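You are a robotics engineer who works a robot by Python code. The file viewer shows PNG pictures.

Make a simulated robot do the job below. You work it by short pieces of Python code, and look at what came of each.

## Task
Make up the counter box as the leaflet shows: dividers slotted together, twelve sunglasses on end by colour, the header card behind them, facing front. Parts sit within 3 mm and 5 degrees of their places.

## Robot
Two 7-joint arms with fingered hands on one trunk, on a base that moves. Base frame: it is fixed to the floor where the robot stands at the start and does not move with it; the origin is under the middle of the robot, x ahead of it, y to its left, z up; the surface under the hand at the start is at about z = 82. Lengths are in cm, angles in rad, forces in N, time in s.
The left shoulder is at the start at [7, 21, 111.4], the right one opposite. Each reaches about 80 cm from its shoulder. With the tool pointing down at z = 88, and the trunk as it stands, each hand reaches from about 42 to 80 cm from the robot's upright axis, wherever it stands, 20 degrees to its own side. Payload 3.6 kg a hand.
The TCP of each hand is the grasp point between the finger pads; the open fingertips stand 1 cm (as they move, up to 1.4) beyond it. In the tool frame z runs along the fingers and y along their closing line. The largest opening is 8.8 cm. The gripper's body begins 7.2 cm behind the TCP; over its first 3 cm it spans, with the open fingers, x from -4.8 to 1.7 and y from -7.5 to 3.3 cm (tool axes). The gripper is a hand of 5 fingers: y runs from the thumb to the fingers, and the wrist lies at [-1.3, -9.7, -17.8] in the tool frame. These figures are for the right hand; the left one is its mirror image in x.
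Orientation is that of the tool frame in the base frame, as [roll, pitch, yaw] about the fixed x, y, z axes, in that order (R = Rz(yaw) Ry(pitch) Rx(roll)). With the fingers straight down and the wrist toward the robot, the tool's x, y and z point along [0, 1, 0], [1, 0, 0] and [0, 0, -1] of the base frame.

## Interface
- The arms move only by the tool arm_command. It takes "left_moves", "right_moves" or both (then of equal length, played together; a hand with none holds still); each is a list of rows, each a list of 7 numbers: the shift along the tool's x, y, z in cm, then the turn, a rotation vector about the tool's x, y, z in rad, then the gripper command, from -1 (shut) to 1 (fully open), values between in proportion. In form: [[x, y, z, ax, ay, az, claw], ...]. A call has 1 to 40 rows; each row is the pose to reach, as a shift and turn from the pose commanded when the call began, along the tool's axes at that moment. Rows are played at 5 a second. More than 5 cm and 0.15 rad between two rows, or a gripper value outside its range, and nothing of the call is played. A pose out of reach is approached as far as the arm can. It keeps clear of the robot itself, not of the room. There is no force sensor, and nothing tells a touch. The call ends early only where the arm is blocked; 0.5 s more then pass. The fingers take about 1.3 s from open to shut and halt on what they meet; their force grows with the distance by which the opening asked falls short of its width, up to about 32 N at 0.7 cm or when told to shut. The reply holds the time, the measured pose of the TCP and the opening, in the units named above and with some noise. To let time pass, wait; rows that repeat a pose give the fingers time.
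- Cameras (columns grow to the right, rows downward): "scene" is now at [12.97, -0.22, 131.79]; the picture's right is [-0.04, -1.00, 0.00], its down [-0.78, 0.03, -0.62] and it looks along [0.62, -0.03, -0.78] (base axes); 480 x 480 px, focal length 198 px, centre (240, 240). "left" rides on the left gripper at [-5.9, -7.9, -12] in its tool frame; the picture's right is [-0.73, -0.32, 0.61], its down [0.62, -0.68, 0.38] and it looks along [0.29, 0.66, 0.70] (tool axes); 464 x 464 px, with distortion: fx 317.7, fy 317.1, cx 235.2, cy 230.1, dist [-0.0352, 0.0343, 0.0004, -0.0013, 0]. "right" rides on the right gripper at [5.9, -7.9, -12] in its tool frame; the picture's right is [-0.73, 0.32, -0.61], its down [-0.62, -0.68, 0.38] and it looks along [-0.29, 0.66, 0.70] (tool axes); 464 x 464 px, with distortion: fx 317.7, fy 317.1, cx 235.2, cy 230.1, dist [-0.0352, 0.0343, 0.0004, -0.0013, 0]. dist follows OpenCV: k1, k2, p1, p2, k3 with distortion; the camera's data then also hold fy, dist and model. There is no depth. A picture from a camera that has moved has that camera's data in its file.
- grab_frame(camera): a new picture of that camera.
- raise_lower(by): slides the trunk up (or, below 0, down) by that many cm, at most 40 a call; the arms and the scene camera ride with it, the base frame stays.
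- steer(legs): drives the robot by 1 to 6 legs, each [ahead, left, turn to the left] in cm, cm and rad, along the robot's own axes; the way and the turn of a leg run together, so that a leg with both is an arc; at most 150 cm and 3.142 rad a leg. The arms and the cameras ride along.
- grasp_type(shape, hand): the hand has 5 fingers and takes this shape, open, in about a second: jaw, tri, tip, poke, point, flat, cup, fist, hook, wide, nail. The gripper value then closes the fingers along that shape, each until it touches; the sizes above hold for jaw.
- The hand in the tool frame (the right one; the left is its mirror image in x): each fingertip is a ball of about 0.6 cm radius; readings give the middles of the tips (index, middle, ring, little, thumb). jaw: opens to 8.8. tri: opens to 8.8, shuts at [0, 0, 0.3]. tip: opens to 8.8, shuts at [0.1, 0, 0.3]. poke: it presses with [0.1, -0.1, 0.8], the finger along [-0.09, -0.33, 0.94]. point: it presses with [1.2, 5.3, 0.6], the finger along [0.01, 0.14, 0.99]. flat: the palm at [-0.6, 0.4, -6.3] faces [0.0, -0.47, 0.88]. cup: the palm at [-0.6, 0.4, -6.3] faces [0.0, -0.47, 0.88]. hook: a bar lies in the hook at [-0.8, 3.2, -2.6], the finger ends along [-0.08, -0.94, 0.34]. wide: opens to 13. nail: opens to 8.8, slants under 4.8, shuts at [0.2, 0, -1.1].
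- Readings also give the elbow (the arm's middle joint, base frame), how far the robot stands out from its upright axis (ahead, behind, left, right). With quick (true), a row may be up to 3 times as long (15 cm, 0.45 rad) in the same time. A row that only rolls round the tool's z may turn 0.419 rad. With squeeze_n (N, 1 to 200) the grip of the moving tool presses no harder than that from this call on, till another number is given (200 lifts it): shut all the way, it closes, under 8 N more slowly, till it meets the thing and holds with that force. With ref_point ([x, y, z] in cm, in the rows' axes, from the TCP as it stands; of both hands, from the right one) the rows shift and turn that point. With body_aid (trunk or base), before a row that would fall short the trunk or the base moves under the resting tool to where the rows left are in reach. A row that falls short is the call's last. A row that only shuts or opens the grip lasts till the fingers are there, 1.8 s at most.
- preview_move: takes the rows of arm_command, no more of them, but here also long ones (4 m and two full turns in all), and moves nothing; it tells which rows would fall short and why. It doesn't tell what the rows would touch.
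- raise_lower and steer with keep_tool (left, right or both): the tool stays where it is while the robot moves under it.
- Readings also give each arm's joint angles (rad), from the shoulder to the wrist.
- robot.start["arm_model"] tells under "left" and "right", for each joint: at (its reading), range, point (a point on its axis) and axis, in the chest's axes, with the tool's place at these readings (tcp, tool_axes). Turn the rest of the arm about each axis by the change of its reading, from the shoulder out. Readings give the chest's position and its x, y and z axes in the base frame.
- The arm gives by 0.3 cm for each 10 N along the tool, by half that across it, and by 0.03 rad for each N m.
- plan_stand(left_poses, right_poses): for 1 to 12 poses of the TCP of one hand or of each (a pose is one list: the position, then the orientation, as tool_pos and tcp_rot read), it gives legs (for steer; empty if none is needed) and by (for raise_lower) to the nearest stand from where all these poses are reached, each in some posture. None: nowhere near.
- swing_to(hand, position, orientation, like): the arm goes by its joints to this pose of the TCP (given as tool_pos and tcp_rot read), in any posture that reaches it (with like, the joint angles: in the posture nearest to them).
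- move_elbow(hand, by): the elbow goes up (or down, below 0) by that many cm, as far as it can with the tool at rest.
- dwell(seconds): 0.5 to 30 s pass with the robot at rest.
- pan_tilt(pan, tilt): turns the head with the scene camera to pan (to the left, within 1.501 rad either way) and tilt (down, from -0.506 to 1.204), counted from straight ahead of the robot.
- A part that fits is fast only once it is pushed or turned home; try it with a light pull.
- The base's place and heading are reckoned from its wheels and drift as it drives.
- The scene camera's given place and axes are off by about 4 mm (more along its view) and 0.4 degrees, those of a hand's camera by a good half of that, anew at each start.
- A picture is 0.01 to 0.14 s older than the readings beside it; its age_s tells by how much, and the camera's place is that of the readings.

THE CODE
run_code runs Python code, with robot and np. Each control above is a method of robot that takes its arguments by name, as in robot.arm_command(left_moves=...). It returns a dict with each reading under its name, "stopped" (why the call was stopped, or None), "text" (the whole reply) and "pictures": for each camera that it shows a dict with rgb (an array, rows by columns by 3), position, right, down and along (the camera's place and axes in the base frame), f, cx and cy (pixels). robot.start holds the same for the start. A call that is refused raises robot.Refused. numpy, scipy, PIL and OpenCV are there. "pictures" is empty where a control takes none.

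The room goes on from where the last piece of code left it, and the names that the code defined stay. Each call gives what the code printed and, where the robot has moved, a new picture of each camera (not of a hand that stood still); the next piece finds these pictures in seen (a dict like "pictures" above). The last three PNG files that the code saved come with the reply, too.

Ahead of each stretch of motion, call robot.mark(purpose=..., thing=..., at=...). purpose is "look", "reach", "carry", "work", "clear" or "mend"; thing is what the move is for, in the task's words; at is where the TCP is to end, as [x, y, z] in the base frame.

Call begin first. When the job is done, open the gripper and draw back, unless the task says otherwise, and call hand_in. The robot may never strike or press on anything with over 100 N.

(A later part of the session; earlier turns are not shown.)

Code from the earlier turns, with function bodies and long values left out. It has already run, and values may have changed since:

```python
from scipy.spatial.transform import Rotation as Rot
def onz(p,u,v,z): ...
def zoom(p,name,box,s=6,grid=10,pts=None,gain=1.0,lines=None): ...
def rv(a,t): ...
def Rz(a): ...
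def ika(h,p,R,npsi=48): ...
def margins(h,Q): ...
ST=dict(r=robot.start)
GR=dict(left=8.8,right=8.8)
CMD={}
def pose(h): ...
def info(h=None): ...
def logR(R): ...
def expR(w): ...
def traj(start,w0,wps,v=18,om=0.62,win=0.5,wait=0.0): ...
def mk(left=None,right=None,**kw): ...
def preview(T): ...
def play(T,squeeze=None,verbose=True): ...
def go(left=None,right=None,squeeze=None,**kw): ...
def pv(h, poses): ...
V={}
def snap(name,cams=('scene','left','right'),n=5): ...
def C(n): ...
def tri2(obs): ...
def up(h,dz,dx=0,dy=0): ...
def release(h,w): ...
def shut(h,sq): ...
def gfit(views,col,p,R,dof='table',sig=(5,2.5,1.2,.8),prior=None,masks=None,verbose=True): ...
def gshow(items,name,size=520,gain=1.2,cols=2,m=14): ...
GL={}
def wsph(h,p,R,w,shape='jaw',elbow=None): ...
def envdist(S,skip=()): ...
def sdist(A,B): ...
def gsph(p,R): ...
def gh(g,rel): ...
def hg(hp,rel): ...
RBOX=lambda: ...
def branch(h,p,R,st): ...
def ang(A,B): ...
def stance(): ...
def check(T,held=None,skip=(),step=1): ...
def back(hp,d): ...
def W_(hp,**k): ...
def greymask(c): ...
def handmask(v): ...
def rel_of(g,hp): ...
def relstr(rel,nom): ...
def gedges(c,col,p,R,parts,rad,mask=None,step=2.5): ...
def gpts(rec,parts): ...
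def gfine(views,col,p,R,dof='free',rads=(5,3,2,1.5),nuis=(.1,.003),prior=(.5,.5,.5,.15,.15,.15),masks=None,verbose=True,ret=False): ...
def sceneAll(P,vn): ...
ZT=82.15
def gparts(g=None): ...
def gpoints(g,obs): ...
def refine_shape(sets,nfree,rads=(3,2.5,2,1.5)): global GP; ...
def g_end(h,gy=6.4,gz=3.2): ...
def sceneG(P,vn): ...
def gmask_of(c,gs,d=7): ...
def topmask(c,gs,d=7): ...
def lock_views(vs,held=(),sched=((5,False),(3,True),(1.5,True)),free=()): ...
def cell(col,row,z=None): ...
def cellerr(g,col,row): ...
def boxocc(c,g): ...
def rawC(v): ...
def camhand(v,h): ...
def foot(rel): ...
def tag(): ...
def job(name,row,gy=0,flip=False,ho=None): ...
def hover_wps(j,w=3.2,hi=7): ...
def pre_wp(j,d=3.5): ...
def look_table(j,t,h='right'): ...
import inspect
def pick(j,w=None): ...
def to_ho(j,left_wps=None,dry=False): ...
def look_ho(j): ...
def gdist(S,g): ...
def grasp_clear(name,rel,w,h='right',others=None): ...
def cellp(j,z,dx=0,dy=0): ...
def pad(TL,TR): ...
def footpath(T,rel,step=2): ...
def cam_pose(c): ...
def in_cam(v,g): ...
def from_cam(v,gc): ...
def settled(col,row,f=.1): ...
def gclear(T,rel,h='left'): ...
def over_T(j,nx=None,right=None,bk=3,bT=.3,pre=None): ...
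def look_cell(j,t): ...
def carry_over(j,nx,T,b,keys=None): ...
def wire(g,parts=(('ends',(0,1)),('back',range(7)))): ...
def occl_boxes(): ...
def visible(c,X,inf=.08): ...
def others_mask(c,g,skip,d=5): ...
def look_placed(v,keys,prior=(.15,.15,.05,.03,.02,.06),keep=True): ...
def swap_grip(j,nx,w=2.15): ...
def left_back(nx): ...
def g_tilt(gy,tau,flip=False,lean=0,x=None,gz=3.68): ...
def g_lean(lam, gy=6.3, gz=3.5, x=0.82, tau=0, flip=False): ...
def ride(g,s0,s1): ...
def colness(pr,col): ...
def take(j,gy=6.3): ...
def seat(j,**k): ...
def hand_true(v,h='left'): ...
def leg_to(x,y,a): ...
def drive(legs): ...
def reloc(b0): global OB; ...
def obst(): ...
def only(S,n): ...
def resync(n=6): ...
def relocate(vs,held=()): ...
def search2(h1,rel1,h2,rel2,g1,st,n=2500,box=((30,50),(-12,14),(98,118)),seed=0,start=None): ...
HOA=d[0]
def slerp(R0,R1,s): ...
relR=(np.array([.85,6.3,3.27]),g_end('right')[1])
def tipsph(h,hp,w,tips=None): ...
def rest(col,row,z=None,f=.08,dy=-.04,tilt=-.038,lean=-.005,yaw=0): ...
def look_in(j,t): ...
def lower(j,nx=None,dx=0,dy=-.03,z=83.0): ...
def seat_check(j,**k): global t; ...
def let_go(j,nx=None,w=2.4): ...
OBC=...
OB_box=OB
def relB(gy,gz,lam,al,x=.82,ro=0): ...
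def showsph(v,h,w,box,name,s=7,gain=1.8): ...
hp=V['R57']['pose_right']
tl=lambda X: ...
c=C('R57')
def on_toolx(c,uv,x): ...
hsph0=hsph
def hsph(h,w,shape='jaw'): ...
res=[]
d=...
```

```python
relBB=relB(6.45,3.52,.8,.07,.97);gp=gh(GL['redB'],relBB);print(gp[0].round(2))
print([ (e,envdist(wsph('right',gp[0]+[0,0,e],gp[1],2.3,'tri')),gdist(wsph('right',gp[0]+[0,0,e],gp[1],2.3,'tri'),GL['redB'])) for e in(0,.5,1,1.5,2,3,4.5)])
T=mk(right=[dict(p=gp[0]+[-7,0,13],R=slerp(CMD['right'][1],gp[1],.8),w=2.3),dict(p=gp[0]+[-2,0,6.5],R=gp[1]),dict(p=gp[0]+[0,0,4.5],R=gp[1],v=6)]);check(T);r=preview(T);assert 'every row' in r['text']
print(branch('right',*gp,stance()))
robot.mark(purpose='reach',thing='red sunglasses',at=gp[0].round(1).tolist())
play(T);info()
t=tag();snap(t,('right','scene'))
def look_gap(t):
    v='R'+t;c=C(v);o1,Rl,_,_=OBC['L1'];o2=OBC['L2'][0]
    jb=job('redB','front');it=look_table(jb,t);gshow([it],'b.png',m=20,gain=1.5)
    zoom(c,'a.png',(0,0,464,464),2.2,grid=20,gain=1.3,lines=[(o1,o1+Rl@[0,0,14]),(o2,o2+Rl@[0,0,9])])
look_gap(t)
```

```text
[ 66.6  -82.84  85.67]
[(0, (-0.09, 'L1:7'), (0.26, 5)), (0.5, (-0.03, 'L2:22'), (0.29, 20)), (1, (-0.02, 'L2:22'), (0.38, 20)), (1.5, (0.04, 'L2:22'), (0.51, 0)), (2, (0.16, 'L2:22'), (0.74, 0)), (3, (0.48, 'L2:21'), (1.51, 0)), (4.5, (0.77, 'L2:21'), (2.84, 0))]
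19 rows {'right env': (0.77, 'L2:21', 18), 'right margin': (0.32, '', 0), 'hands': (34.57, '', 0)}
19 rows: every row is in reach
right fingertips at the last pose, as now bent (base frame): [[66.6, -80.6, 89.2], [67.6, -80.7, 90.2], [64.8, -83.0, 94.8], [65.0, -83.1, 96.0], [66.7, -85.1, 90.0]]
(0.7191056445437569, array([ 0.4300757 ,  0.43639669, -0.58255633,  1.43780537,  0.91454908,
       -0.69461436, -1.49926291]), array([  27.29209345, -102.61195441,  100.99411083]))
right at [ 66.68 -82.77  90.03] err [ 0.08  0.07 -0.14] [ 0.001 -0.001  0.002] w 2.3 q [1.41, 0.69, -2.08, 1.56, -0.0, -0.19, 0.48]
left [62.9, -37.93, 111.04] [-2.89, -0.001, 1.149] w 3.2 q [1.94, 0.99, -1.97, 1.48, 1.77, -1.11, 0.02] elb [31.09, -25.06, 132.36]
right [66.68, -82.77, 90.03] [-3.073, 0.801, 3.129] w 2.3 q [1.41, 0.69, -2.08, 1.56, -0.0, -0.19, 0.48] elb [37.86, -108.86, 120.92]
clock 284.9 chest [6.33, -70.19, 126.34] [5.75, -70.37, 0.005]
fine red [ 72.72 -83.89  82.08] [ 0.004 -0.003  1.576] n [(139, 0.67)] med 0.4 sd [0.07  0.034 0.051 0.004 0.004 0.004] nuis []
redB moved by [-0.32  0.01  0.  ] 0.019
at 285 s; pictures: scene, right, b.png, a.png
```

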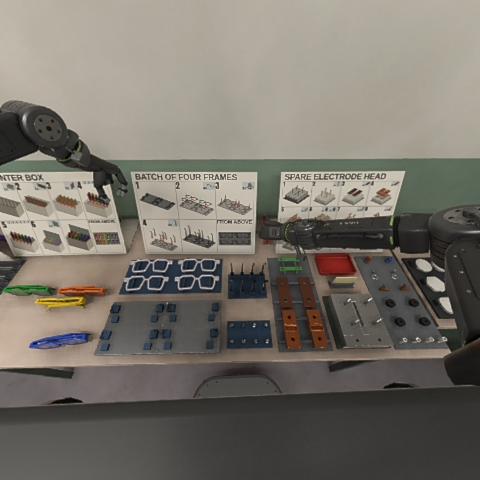

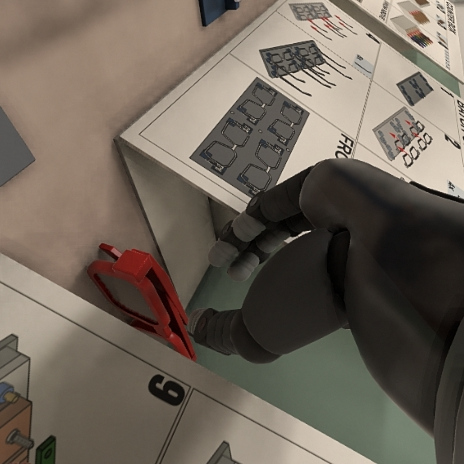

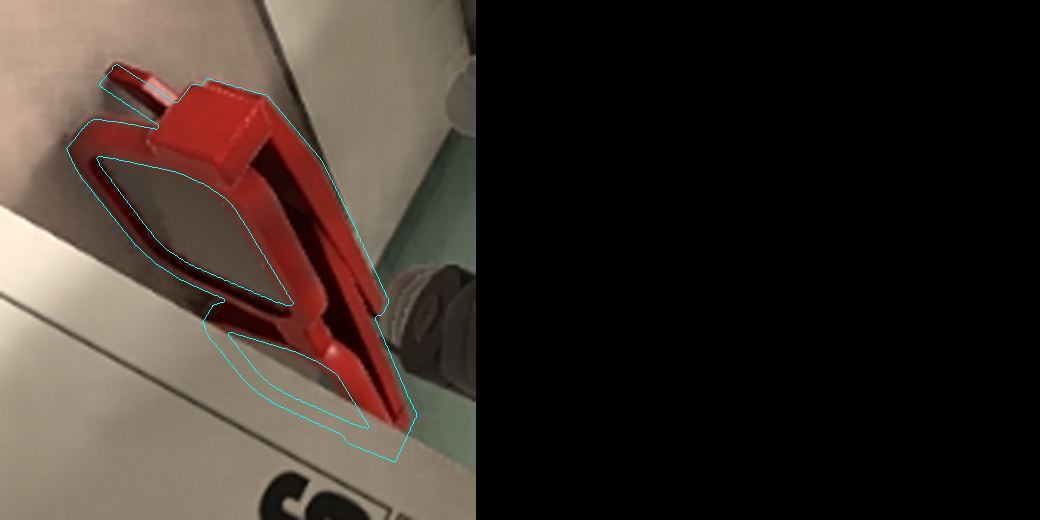

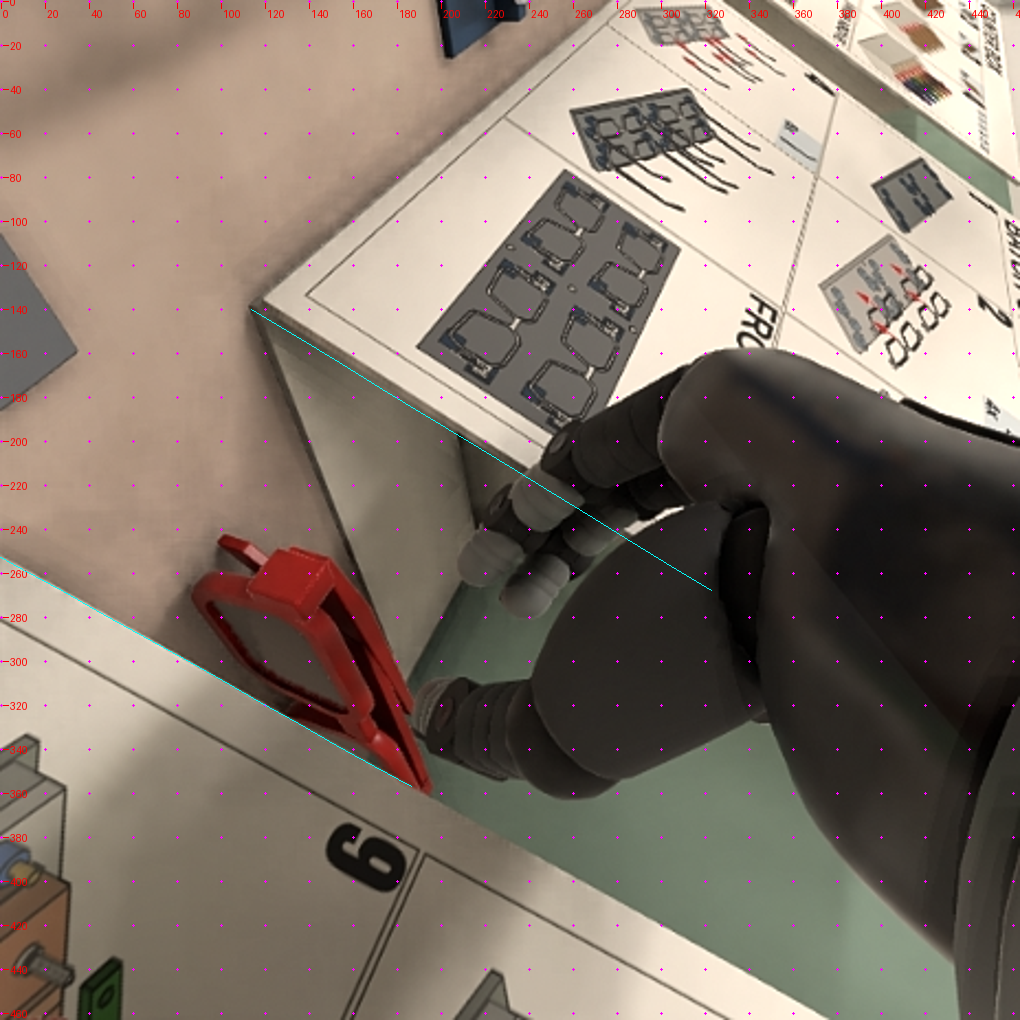

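```python
g=gfine(['R81','R80'],'red',*GL['redB'],'table');GL['redB']=(g[0]*[1,1,0]+[0,0,ZT],Rz(np.arctan2(g[1][1,0],g[1][0,0])));print(GL['redB'][0],np.arctan2(g[1][1,0],g[1][0,0]))
best=max((min(min(envdist(wsph('right',gh(GL['redB'],relB(6.45,3.52,.8,al,x))[0]+[0,0,e],gh(GL['redB'],relB(6.45,3.52,.8,al,x))[1],2.3,'tri'))[0],gdist(wsph('right',gh(GL['redB'],relB(6.45,3.52,.8,al,x))[0]+[0,0,e],gh(GL['redB'],relB(6.45,3.52,.8,al,x))[1],2.3,'tri'),GL['redB'])[0]) for e in(0,.5,1,1.5)),al,x) for al in(.04,.07,.1,.13) for x in(.85,.92,1.0,1.07));print(best)
relBB=relB(6.45,3.52,.8,best[1],best[2]);gp=gh(GL['redB'],relBB);print(gp[0].round(2))
e=pose('right')[0]-CMD['right'][0];off=e*.5
go(right=[dict(p=gp[0]+[0,0,1.7]-off,R=gp[1],v=3)],win=.3)
t=tag();snap(t,('right',));keep=GL['redB'];look_gap(t);print(rel_of(GL['redB'],pose('right'))[0].round(2),ST['r']['right_fingertips'])
```

```text
fine red [ 72.81 -83.9   82.03] [ 0.003 -0.003  1.565] n [(144, 0.68), (125, 0.95)] med 0.42 sd [0.069 0.035 0.048 0.004 0.003 0.003] nuis [-0.079 -0.016 -0.037 -0.001  0.003  0.001]
[ 72.80854518 -83.89892332  82.15      ] 1.5651072772834536
(-0.01, 0.07, 1.07)
[ 66.36 -82.79  85.67]
right at [ 66.22 -82.77  87.36] err [-0.11  0.06 -0.08] [ 0.001 -0.     0.004] w 2.3 q [1.3, 0.68, -2.0, 1.5, -0.06, -0.17, 0.46]
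fine red [ 72.65 -83.81  82.04] [ 0.002 -0.002  1.579] n [(99, 0.51)] med 0.31 sd [0.079 0.039 0.047 0.004 0.004 0.005] nuis []
redB moved by [-0.16  0.09  0.  ] 0.014
[1.09 6.42 5.21] [[0.68, 1.7, 0.28], [-0.71, 1.68, 0.3], [-2.01, -0.58, -4.62], [-3.03, -0.78, -5.24], [-0.04, -1.94, 0.32]]
at 287 s; pictures: scene, right, b.png, a.png
```

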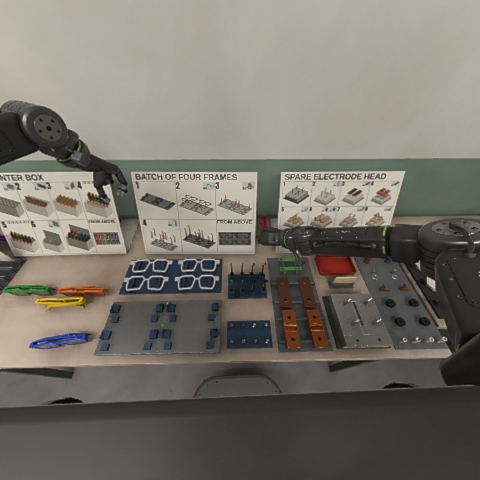

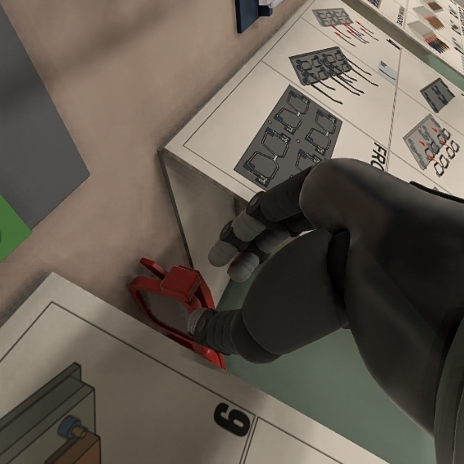

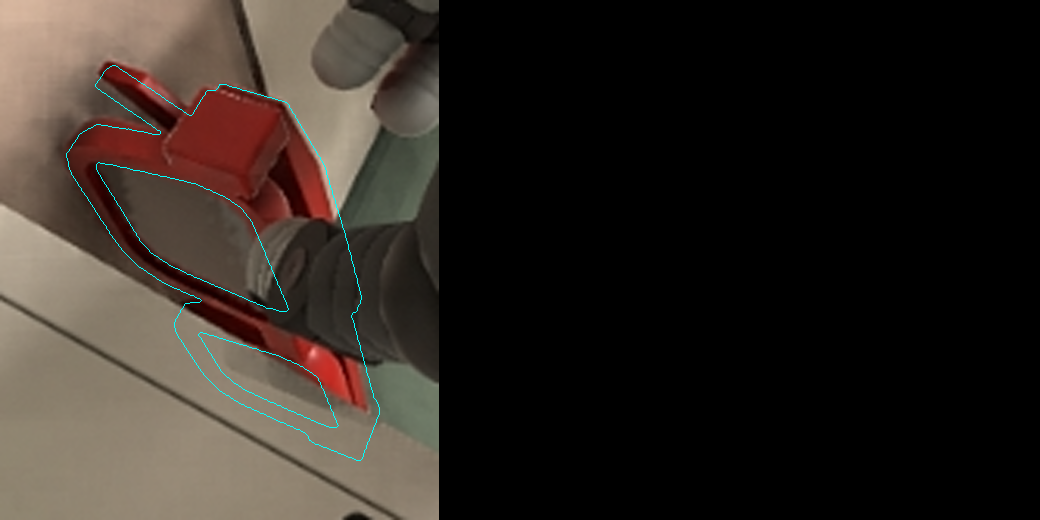

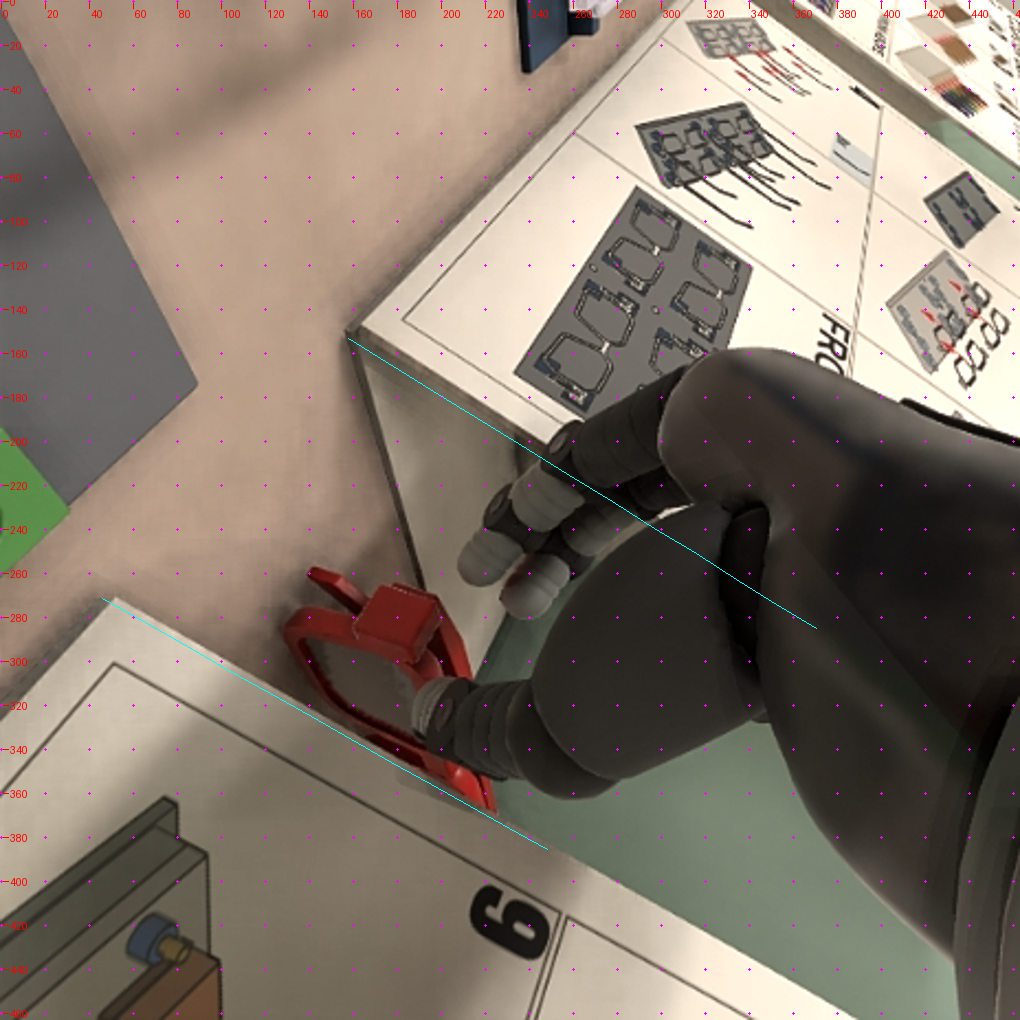

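```python
go(right=[dict(p=up('right',-1.67),R=CMD['right'][1],v=2.5)],win=.3)
t=tag();snap(t,('right',));gshow([('R'+t,*GL['redB'])],'b.png',m=40,gain=1.6)
r=shut('right',10);print(r['right_fingertips'])
t=tag();snap(t,('right',))
g=gfine(['R'+t],'red',*GL['redB'],prior=(.15,.15,.1,.04,.06,.05));rb=rel_of(g,pose('right'));print(rb[0].round(2))
gshow([('R'+t,*g)],'a.png',m=40,gain=1.6)
```

```text
right at [ 66.32 -82.7   85.72] err [-0.01  0.13 -0.05] [ 0.002 -0.     0.004] w 2.21 q [1.23, 0.67, -1.96, 1.45, -0.1, -0.15, 0.45]
right at [ 66.34 -82.65  85.73] err [ 0.01  0.18 -0.04] [ 0.002 -0.     0.002] w 1.26 q [1.24, 0.66, -1.96, 1.45, -0.09, -0.15, 0.45]
[[0.67, 1.09, 0.31], [-0.75, 1.12, 0.4], [-2.1, -0.53, -4.86], [-2.98, -0.82, -5.37], [0.01, -1.3, 0.18]]
fine red [ 72.69 -83.96  82.11] [-0.005  0.006  1.562] n [(65, 0.35)] med 0.38 sd [0.094 0.042 0.057 0.015 0.009 0.007] nuis []
[1.23 6.36 3.62]
at 290 s; pictures: scene, right, b.png, a.png
```

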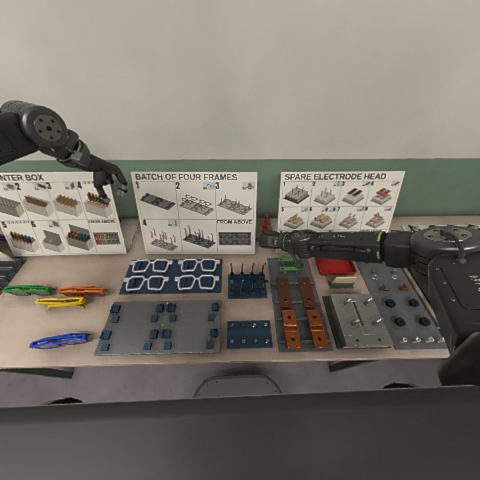

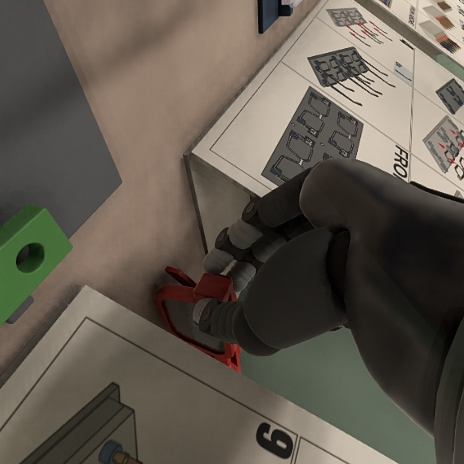

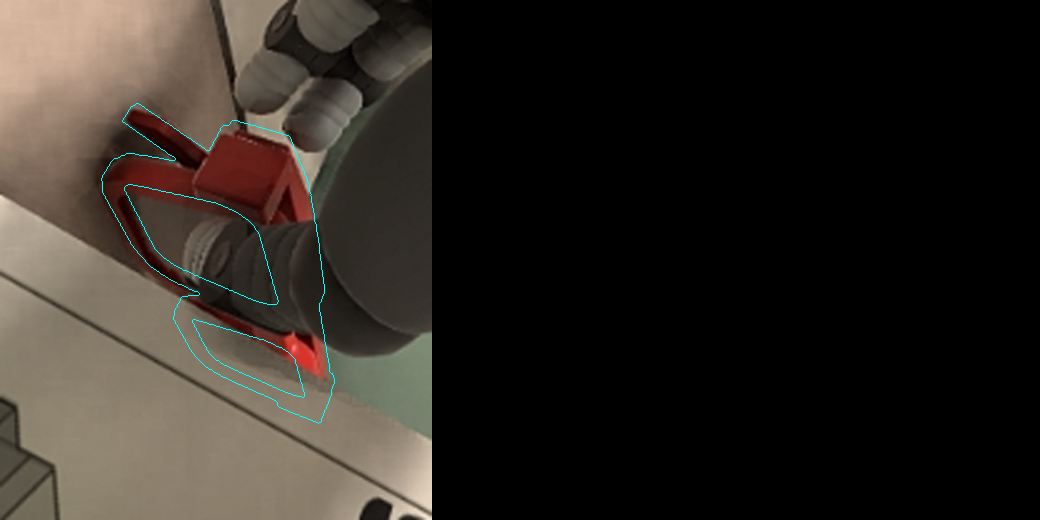

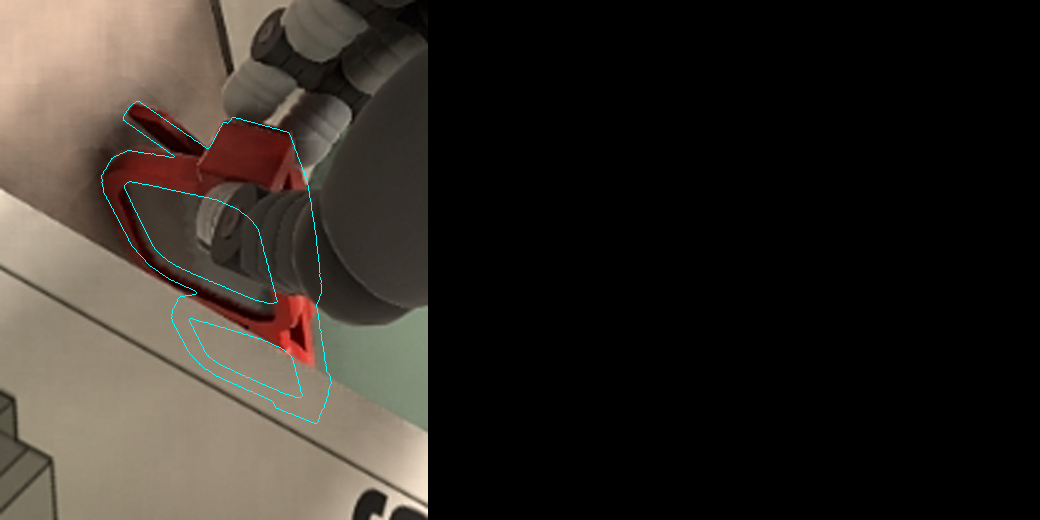

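```python
robot.mark(purpose='carry',thing='red sunglasses',at=[53,-84,104])
go(right=[dict(p=up('right',3,dx=-1.5,dy=.1),R=CMD['right'][1],v=4)],win=.3)
t=tag();snap(t,('right',));g0=hg(pose('right'),rb)
g=gfit(['R'+t],'red',*g0,'free',sig=(4,2),prior=[.2,.2,.2,.15,.15,.15]);g=gfine(['R'+t],'red',*g,prior=(.15,.15,.15,.1,.1,.1));print(logR(g0[1].T@g[1]).round(3))
gshow([('R'+t,*g)],'a.png',m=40,gain=1.6)
if np.linalg.norm(logR(g0[1].T@g[1]))<.2:
    rb=rel_of(g,pose('right'))
    go(right=[dict(p=up('right',7,dx=-6,dy=.2),R=CMD['right'][1],v=9),dict(p=np.array([53,-83,104.]),R=CMD['right'][1],v=14)])
    t=tag();snap(t,('right','scene'));g0=hg(pose('right'),rb)
    g=gfit(['R'+t],'red',*g0,'free',sig=(4,2),prior=[.2,.2,.2,.15,.15,.15]);g=gfine(['R'+t],'red',*g,prior=(.15,.15,.15,.1,.1,.1));print(logR(g0[1].T@g[1]).round(3));rb=rel_of(g,pose('right'));print(rb[0].round(2))
    gshow([('R'+t,*g)],'b.png',m=40,gain=1.6)
```

```text
right at [ 64.93 -82.68  88.74] err [ 0.1   0.05 -0.03] [ 0.001 -0.     0.002] w 1.12 q [1.34, 0.72, -2.03, 1.6, -0.04, -0.22, 0.44]
red [ 71.29 -83.96  84.53] [0.038 0.074 1.528] res 0.56 sd [0.078 0.028 0.031 0.008 0.003 0.003]
fine red [ 71.21 -84.1   84.65] [0.045 0.042 1.502] n [(134, 0.66)] med 0.32 sd [0.082 0.029 0.032 0.01  0.004 0.004] nuis []
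[ 0.055 -0.01  -0.06 ]
right at [ 53.02 -83.05 103.97] err [ 0.02 -0.05 -0.03] [ 0.001 -0.     0.002] w 1.12 q [1.8, 1.04, -2.2, 2.33, 0.35, -0.55, 0.2]
red [ 59.57 -84.62  99.28] [0.05  0.116 1.47 ] res 0.88 sd [0.083 0.029 0.035 0.01  0.004 0.003]
fine red [ 59.43 -84.8   99.28] [0.054 0.119 1.475] n [(157, 0.82)] med 0.43 sd [0.087 0.03  0.036 0.01  0.003 0.003] nuis []
[ 0.055  0.044 -0.027]
[0.94 7.02 4.  ]
at 294 s; pictures: scene, right, a.png, b.png
```

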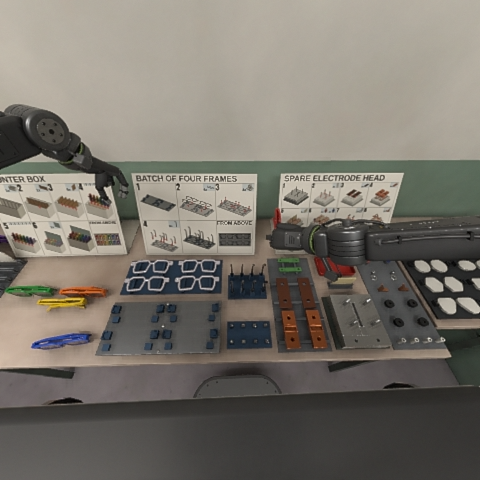

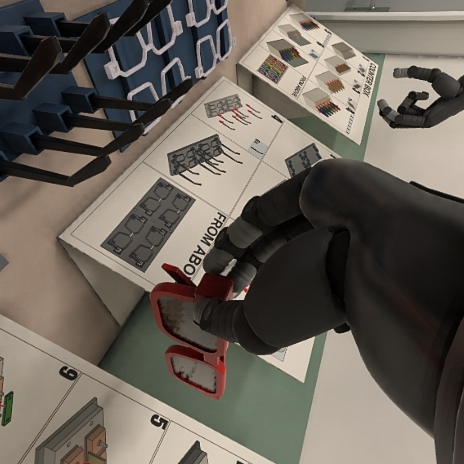

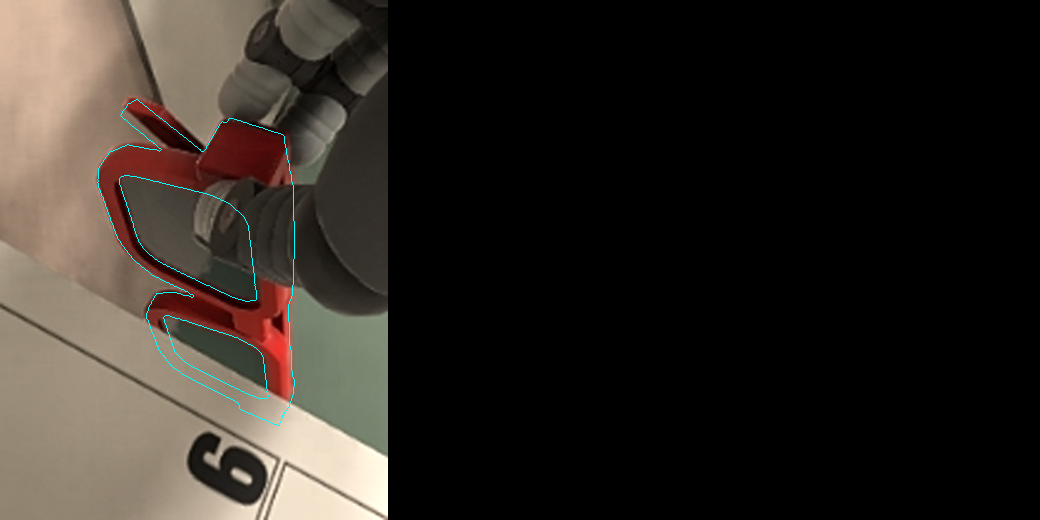

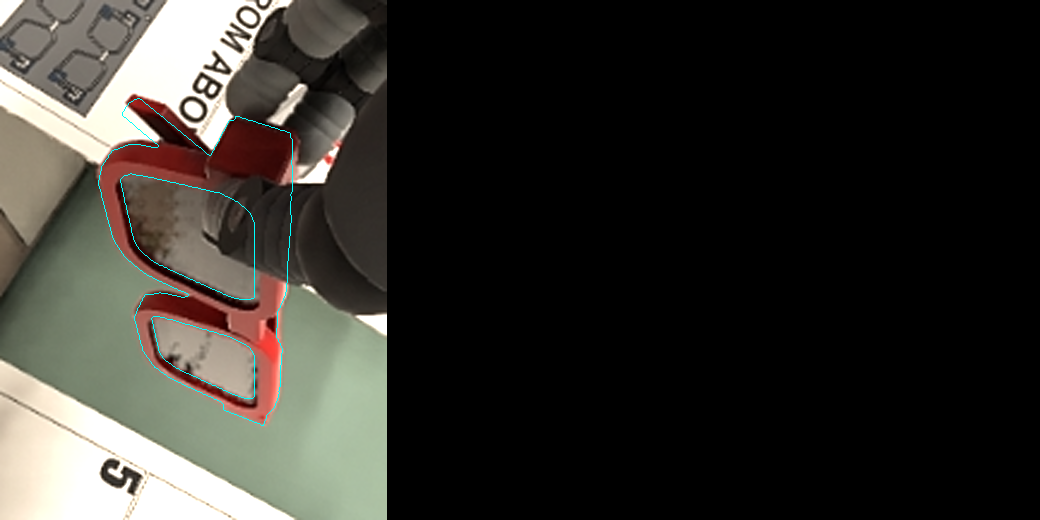

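```python
g=gfine(['R'+t,'S'+t],'red',*g,prior=(.3,.3,.3,.1,.1,.1));print(rel_of(g,pose('right'))[0].round(2),logR(rb[1]@relR[1].T).round(2))
OBC['L0']=(np.array([65.0,-8.4,ZT]),OB_box['leaf0'][1],[-.6,-21,0],[1,21.6,30]);OB=OBC;st=stance()
for gy in(-1.5,-2.5,-3.5):
    for lean in(0,.25,.5):
        rl=g_tilt(gy,0,lean=lean,x=1.15)
        print(gy,lean,round(sdist(wsph('left',*rl,3.2,'tri'),wsph('right',*rb,1.3,'tri')),1),round(sdist(wsph('left',*back(rl,3.5),3.2,'tri'),wsph('right',*rb,1.3,'tri')),1),gdist(wsph('left',*rl,3.2,'tri'),(np.zeros(3),np.eye(3))))
```

```text
fine red [ 59.16 -84.85  99.37] [0.07  0.108 1.478] n [(158, 0.84), (12, 0.92)] med 0.32 sd [0.092 0.031 0.038 0.009 0.004 0.003] nuis [-0.007 -0.03   0.003 -0.001  0.    -0.001]
[1.11 6.76 3.89] [0.66 0.02 0.03]
-1.5 0 3.0 3.2 (0.32, 0)
-1.5 0.25 3.9 4.9 (0.32, 0)
-1.5 0.5 4.6 6.6 (0.33, 0)
-2.5 0 3.9 4.1 (0.3, 0)
-2.5 0.25 4.9 5.8 (0.29, 0)
-2.5 0.5 5.6 7.5 (0.3, 0)
-3.5 0 4.8 5.1 (0.29, 5)
-3.5 0.25 5.8 6.8 (0.29, 5)
-3.5 0.5 6.6 8.5 (0.31, 5)
at 294 s; pictures: none, as the robot has not moved
```

```python
rb=rel_of(g,CMD['right']);relLm=g_tilt(-1.2,0,lean=.15,x=1.15);stB2=(0,4.5,.12,126)
fin=ride(gh(cell('red','front',99),relR),stB2,st)
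def tt(a,A): return max(ang(a[1],A[1])/.62,np.linalg.norm(a[0]-A[0])/18)
def cost3(p,R):
    g=(p-R@[1,3,3],R);A=gh(g,rb);A2=gh(g,relR);B=gh(g,relLm)
    m1,q1,e1=branch('right',*A,st)
    if m1<.1: return 50-m1,None
    m3,q3,e3=branch('right',*A2,st)
    if m3<.1: return 40-m3,None
    m2,q2,e2=branch('left',*B,st)
    if m2<.1: return 30-m2,None
    if q2[4]<.3: return 29,None
    S1_,S2_,S3_=wsph('right',*A,2,elbow=e1),wsph('left',*B,3,elbow=e2),wsph('right',*A2,2,elbow=e3); ed=min(envdist(S)[0] for S in(S1_,S2_,S3_,gsph(*g))); ad=sdist(S1_[-9:],S2_[-9:])
    t1=tt(CMD['right'],A);t3=tt(CMD['left'],B);t2=tt(fin,A2)
    c=max(t1,t3)+.3*(t1+t3)+t2+.3*tt(B,CMD['left'])+8*(max(0,.4-m1)+max(0,.4-m2)+max(0,.4-m3))+max(0,6-ed)*.6+max(0,8-ad)*.5
    return c,(g,round(m1,2),round(m3,2),round(m2,2),q1.round(2),q3.round(2),q2.round(2),round(ed,1),round(ad,1),round(t1,1),round(t3,1),round(t2,1))
def opt(cost,box,n=2000,seed=0,init=None):
    rg=np.random.default_rng(seed);lo,hi=np.array(box,float).T;best=(99,None);bp=bR=None
    if init is not None: bp,bR=init;best=cost(bp,bR)
    for i in range(n):
        if (i<n//2 and init is None) or bp is None: p=rg.uniform(lo,hi);R=Rot.random(random_state=rg.integers(1<<30)).as_matrix()
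        else:
            s=rg.choice([1,.4,.15]);p=np.clip(bp+rg.normal(0,4*s,3),lo,hi);R=expR(rg.normal(0,.3*s,3))@bR
        c,d=cost(p,R)
        if c<best[0]: best=(c,d);bp,bR=p,R
    return best
cands=[]
for seed,init in((0,None),(1,None),(2,(np.array([58,-70,110.]),Rz(-.12)@HOA[1])),(3,(np.array([58,-75,108.]),g[1]))):
    c_,d=opt(cost3,((42,64),(-90,-50),(102,122)),n=1600,seed=seed,init=init)
    if d: print(round(c_,2),d[0][0].round(1),logR(d[0][1]).round(2),'up end',d[0][1][:,1].round(2),d[1:]);cands.append((c_,d))
info()
```

```text
9.55 [ 64.4 -74.8 112.2] [-0.76  0.39  1.11] up end [-0.91  0.23 -0.35] (0.22, 0.43, 0.38, array([ 2.23, -0.19, -2.33,  1.9 ,  1.03, -1.18,  0.3 ]), array([ 0.21,  0.03, -0.74,  2.08, -0.62, -0.95, -1.74]), array([ 2.06,  0.18, -2.19,  1.27,  2.15, -1.04,  2.06]), 7.7, 8.4, 1.4, 2.7, 3.2)
10.19 [ 45.  -75.2 110. ] [-0.69 -0.39  0.79] up end [-0.51  0.5  -0.7 ] (0.37, 0.4, 0.19, array([-0.31, -0.02, -1.1 ,  2.14, -1.75, -1.02, -0.48]), array([-0.21,  0.11, -0.98,  1.85, -2.42, -1.01, -0.1 ]), array([ 2.59, -0.22, -2.11,  2.32,  1.41, -1.19, -2.81]), 6.2, 11.8, 1.8, 2.4, 3.9)
9.82 [ 64.5 -77.5 117.3] [-0.82  0.28  1.  ] up end [-0.83  0.28 -0.49] (0.16, 0.4, 0.4, array([ 2.39, -0.23, -2.4 ,  1.97,  1.02, -1.19,  0.46]), array([ 0.32,  0.14, -0.79,  2.11, -0.73, -0.97, -1.58]), array([ 2.15,  0.16, -2.12,  1.32,  2.04, -1.01,  2.13]), 8.1, 8.2, 1.5, 2.5, 3.4)
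9.46 [ 63.8 -75.8 111.1] [-0.74  0.37  1.08] up end [-0.89  0.27 -0.36] (0.2, 0.43, 0.39, array([ 2.21, -0.19, -2.35,  1.93,  0.99, -1.21,  0.39]), array([ 0.17,  0.06, -0.75,  2.08, -0.7 , -0.91, -1.65]), array([ 2.05,  0.16, -2.17,  1.29,  2.1 , -1.03,  2.1 ]), 7.7, 8.2, 1.4, 2.6, 3.2)
left [62.88, -37.97, 111.05] [-2.89, -0.001, 1.149] w 3.2 q [1.92, 0.99, -1.96, 1.48, 1.76, -1.1, 0.02] elb [30.78, -24.83, 132.41]
right [53.02, -83.05, 103.97] [-3.073, 0.8, 3.137] w 1.12 q [1.8, 1.04, -2.2, 2.33, 0.35, -0.55, 0.2] elb [30.74, -116.53, 129.15]
clock 294.0 chest [6.23, -70.27, 126.92] [5.75, -70.37, 0.005]
at 294 s; pictures: none, as the robot has not moved
```

```python
HOB=cands[-1][1][0];A=gh(HOB,rb);A2=gh(HOB,relR);B=gh(HOB,relLm);preB=back(B,4)
print(A[0].round(1),A2[0].round(1),B[0].round(1),fin[0].round(1))
TL=traj(CMD['left'],GR['left'],[dict(p=back(B,9)[0],R=slerp(CMD['left'][1],B[1],.85),w=3.3),W_(preB,v=10)]);TR=traj(CMD['right'],GR['right'],[W_(A)])
T=pad(TL,TR);check(T,held={'right':rb});print(gclear(T,rb,'right'));preview(T)
seq=[A,(A[0],slerp(A[1],A2[1],.5)),A2,((A2[0]+fin[0])/2+[0,0,3],slerp(A2[1],fin[1],.5)),fin];pv('right',[(CMD['right'][0]*.5+A[0]*.5,slerp(CMD['right'][1],A[1],.5))]+seq)
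for s in(0,.25,.5,.75,1): print(branch('right',A[0],slerp(A[1],A2[1],s),st)[:2])
```

```text
[ 57.9 -70.5 110.7] [ 58.3 -71.2 110.6] [ 65.1 -72.8 113.4] [ 44.3 -49.9 112.2]
17 rows {'left env': (9.9, 'L1:7', 1), 'left margin': (0.28, '', 9), 'right env': (6.81, 'temples:0', 0), 'right margin': (0.17, '', 1), 'hands': (3.97, '', 16), 'glasses env': (4.3, 'temples:13', 0), 'glasses-other hand': (2.84, '', 16)}
[42.2, 40.32, 37.14, 33.36, 29.54, 25.71, 21.58, 17.62, 14.46, 12.12, 10.38, 8.83, 7.31, 5.74, 4.15, 3.15, 2.76]
17 rows: every row is in reach
left fingertips at the last pose, as now bent (base frame): [[66.8, -69.2, 115.1], [65.6, -68.7, 114.8], [63.4, -66.7, 119.8], [62.5, -66.1, 120.0], [64.3, -71.7, 117.6]]
right fingertips at the last pose, as now bent (base frame): [[58.2, -70.2, 109.3], [59.0, -69.6, 110.5], [54.6, -66.3, 113.3], [54.8, -65.7, 114.2], [57.5, -71.4, 111.4]]
right hand would fall short: row 4, 5 (row 4: joint 3, 6 at its end (1 is at the shoulder); short by 0.6 cm and 0.209 rad; another posture of the arm reaches the last pose; with body_aid the robot looks for a place from which the rows are in reach)
(0.20320645973182216, array([ 2.21320777, -0.18796148, -2.35037449,  1.92753389,  0.9908429 ,
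       -1.21051354,  0.39134636]))
(0.0989086070858265, array([ 2.17533105, -0.19963182, -2.38354265,  1.98670373,  0.8092133 ,
       -1.31481139,  0.42723966]))
(0.18255239784506805, array([ 0.20742136, -0.18462368, -0.72739034,  2.03153221, -0.74924581,
       -1.2311676 , -1.64194519]))
(0.28127620918908264, array([ 0.14222318, -0.12015379, -0.71396601,  2.06041625, -0.73740822,
       -1.03757764, -1.70598084]))
(0.44106278305059865, array([ 0.18169332,  0.04655349, -0.7732593 ,  2.07220722, -0.71880677,
       -0.93047741, -1.63371922]))
at 294 s; pictures: scene
```

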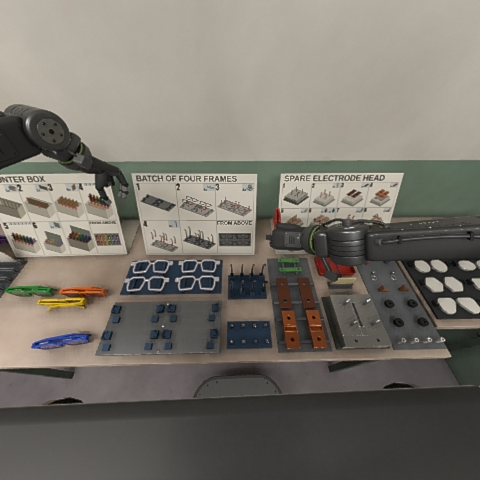

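```python
def branch2(h,p,R,st):
    Rb=Rz(st[2]); o=np.array([st[0]+.25,st[1]+.1,st[3]])
    Q,E,W=ika(h,Rb.T@(np.array(p,float)-o),Rb.T@R,36)
    if len(Q)==0: return -9,None,None
    m=margins(h,Q); m[(Q[:,5]>-.05)|(Q[:,1]>1.5)|(Q[:,0]<1.0)|(Q[:,4]<-.3)]=-9; m=np.minimum(m,-Q[:,5]+.1)
    i=m.argmax(); return float(m[i]),Q[i],Rb@E[i]+o
exec(inspect.getsource(cost3).replace('branch(','branch2('),globals())
cands=[]
for seed,init in((0,None),(1,None),(2,(np.array([58,-60,112.]),Rz(-.12)@HOA[1])),(3,(np.array([58,-75,108.]),g[1]))):
    c_,d=opt(cost3,((42,66),(-90,-45),(102,122)),n=1600,seed=seed,init=init)
    if d: print(round(c_,2),d[0][0].round(1),logR(d[0][1]).round(2),'up end',d[0][1][:,1].round(2),d[1:]);cands.append((c_,d))
```

```text
9.69 [ 65.1 -64.4 109.2] [-0.95  0.42  1.68] up end [-0.92 -0.33 -0.19] (0.4, 0.44, 0.4, array([ 2.02,  0.02, -2.15,  1.94,  0.82, -1.01, -0.28]), array([ 1.66,  0.4 , -2.11,  2.07, -0.16, -0.89, -0.5 ]), array([ 2.01,  0.53, -2.16,  1.51,  2.03, -1.01,  2.57]), 6.0, 11.7, 1.6, 3.6, 3.4)
9.68 [ 62.6 -64.9 106.2] [-0.88  0.48  1.71] up end [-0.94 -0.32 -0.12] (0.4, 0.39, 0.4, array([ 2.01,  0.  , -2.16,  1.98,  0.86, -1.01, -0.23]), array([ 1.63,  0.39, -2.14,  2.13, -0.13, -0.94, -0.46]), array([ 1.96,  0.53, -2.17,  1.55,  2.04, -1.01,  2.57]), 6.3, 11.7, 1.5, 3.6, 3.3)
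9.73 [ 63.6 -65.3 107.5] [-0.91  0.51  1.69] up end [-0.94 -0.31 -0.11] (0.39, 0.39, 0.4, array([ 2.03,  0.01, -2.14,  1.94,  0.93, -1.02, -0.32]), array([ 1.67,  0.4 , -2.11,  2.12, -0.04, -0.93, -0.54]), array([ 1.97,  0.52, -2.16,  1.5 ,  2.11, -1.01,  2.5 ]), 6.0, 11.5, 1.6, 3.6, 3.3)
9.78 [ 62.1 -64.9 105.2] [-0.86  0.51  1.7 ] up end [-0.95 -0.3  -0.09] (0.38, 0.38, 0.39, array([ 2.  , -0.02, -2.16,  1.96,  0.89, -1.02, -0.22]), array([ 1.63,  0.36, -2.14,  2.13, -0.1 , -0.98, -0.45]), array([ 1.94,  0.53, -2.17,  1.54,  2.06, -1.02,  2.53]), 6.1, 11.6, 1.5, 3.6, 3.2)
at 294 s; pictures: none, as the robot has not moved
```

```python
HOB=cands[0][1][0];A=gh(HOB,rb);A2=gh(HOB,relR);B=gh(HOB,relLm);preB=back(B,4)
TL=traj(CMD['left'],GR['left'],[dict(p=back(B,9)[0],R=slerp(CMD['left'][1],B[1],.85),w=3.4,om=.7),W_(preB,v=10)]);TR=traj(CMD['right'],GR['right'],[W_(A,v=10,om=.4)])
T=pad(TL,TR);check(T,held={'right':rb});g_=gclear(T,rb,'right');print(g_);r=preview(T)
seq=[A,(A[0],slerp(A[1],A2[1],.5)),A2,((A2[0]+fin[0])/2+[0,0,3],slerp(A2[1],fin[1],.5)),fin];r2=pv('right',[(CMD['right'][0]*.5+A[0]*.5,slerp(CMD['right'][1],A[1],.5))]+seq)
assert 'every row' in r['text'] and 'every row' in r2['text'] and min(g_)>2
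robot.mark(purpose='carry',thing='red sunglasses',at=A[0].round(1).tolist())
play(T)
t=tag();snap(t,('left','right'));g0=hg(pose('right'),rb)
g1=gfit(['L'+t,'R'+t],'red',*g0,'free',verbose=False);g=gfine(['L'+t,'R'+t],'red',*g1)
print('in-hand shift',(g0[1].T@(g[0]-g0[0])).round(2),logR(g0[1].T@g[1]).round(3),rel_of(g,pose('right'))[0].round(2))
gshow([('L'+t,*g),('R'+t,*g)],'a.png')
```

```text
19 rows {'left env': (9.87, 'L1:7', 0), 'left margin': (0.24, '', 8), 'right env': (6.72, 'temples:0', 0), 'right margin': (0.19, '', 0), 'hands': (3.97, '', 18), 'glasses env': (4.16, 'temples:13', 0), 'glasses-other hand': (2.86, '', 18)}
[42.35, 40.89, 38.47, 35.72, 32.93, 30.13, 27.33, 24.42, 21.36, 18.38, 15.53, 12.84, 10.24, 8.49, 7.14, 5.77, 4.18, 3.18, 2.78]
19 rows: every row is in reach
left fingertips at the last pose, as now bent (base frame): [[64.4, -56.5, 111.7], [63.0, -56.8, 111.6], [60.7, -55.2, 116.7], [59.6, -55.2, 116.9], [64.0, -59.4, 115.0]]
right fingertips at the last pose, as now bent (base frame): [[57.2, -63.2, 108.0], [57.6, -61.9, 108.9], [52.5, -61.0, 112.2], [52.4, -60.2, 112.9], [57.6, -64.0, 110.4]]
every row is in reach
left at [ 63.67 -57.73 113.43] err [-0.11  0.05  0.03] [-0.002  0.002  0.003] w 3.46 q [2.02, 0.66, -2.06, 1.59, 1.96, -1.13, 2.58]
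right at [ 57.42 -63.19 109.41] err [ 0.17 -0.   -0.04] [ 0.003 -0.004 -0.002] w 1.05 q [1.9, 0.09, -2.04, 1.95, 0.76, -1.13, -0.39]
fine red [ 65.   -64.39 109.38] [-0.985  0.483  1.618] n [(247, 0.91), (166, 0.83)] med 0.3 sd [0.012 0.022 0.043 0.004 0.003 0.003] nuis [-0.09   0.193  0.076  0.002 -0.002  0.003]
in-hand shift [-0.09  0.18  0.21] [ 0.039  0.074 -0.015] [0.88 6.76 3.53]
at 299 s; pictures: scene, right, left, a.png
```

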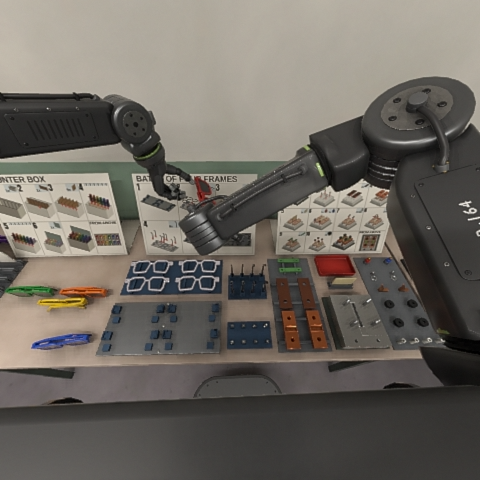

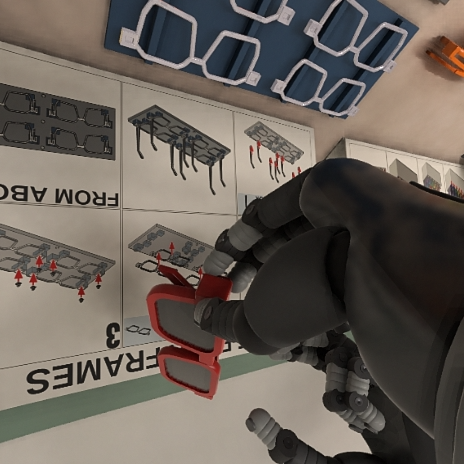

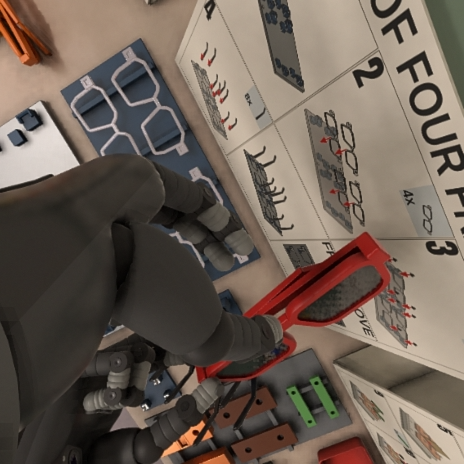

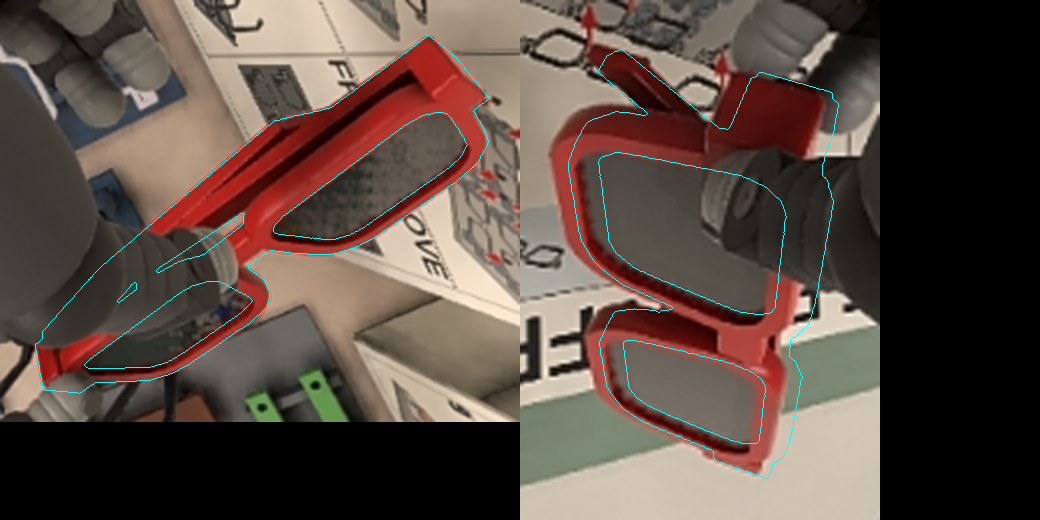

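```python
B=gh(g,relLm);print(branch2('left',*B,stance())[:2])
robot.mark(purpose='reach',thing='red sunglasses',at=B[0].round(1).tolist())
go(left=[W_(back(B,1.8),v=7),W_(B,v=5)],win=.3)
r=shut('left',8);assert 1.2<r['left_width']<2.3
release('right',3.2)
t=tag();snap(t,('left','right'));g=gfine(['R'+t,'L'+t],'red',*g,rads=(7,5,3,2,1.5));print(rel_of(g,pose('left'))[0].round(2))
gshow([('R'+t,*g),('L'+t,*g)],'a.png')
gr=gh(g,relR);T=mk(right=[dict(p=back(gr,1.6)[0]+g[1]@[0,0,.5],R=slerp(CMD['right'][1],gr[1],.5),v=5),W_(back(gr,2.2))],win=.3)
print([gdist(wsph('right',*x,'tri'),g)[0] for x in T['right']]);check(T);preview(T);
```

```text
(0.3896196248658059, array([ 2.00265164,  0.55412611, -2.17601038,  1.51282258,  2.08740626,
       -0.95617392,  2.45789959]))
left at [ 64.84 -60.55 110.77] err [0.01 0.05 0.01] [ 0.007 -0.     0.002] w 3.46 q [1.94, 0.6, -2.05, 1.53, 1.98, -1.03, 2.52]
left at [ 64.84 -60.54 110.78] err [0.01 0.06 0.02] [ 0.007 -0.     0.002] w 1.95 q [1.94, 0.6, -2.05, 1.53, 1.98, -1.03, 2.52]
right at [ 57.42 -63.19 109.45] err [ 0.17 -0.    0.  ] [ 0.002 -0.004  0.   ] w 3.11 q [1.9, 0.09, -2.03, 1.95, 0.77, -1.13, -0.39]
fine red [ 64.98 -65.09 109.45] [-1.045  0.543  1.561] n [(170, 0.88), (263, 0.9)] med 0.3 sd [0.062 0.025 0.023 0.004 0.003 0.003] nuis [ 0.024 -0.245 -0.142 -0.002  0.     0.002]
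[ 1.31 -1.34  4.36]
[0.78, 0.82, 0.93, 1.08, 1.2, 1.32, 1.37]
7 rows {'right env': (7.9, 'temples:3', 6), 'right margin': (0.26, '', 4), 'hands': (3.68, '', 0)}
7 rows: every row is in reach
right fingertips at the last pose, as now bent (base frame): [[56.5, -63.6, 106.5], [56.0, -62.4, 107.3], [50.8, -64.2, 109.3], [50.0, -63.7, 109.8], [56.1, -65.4, 110.7]]
at 304 s; pictures: scene, right, left, a.png
```

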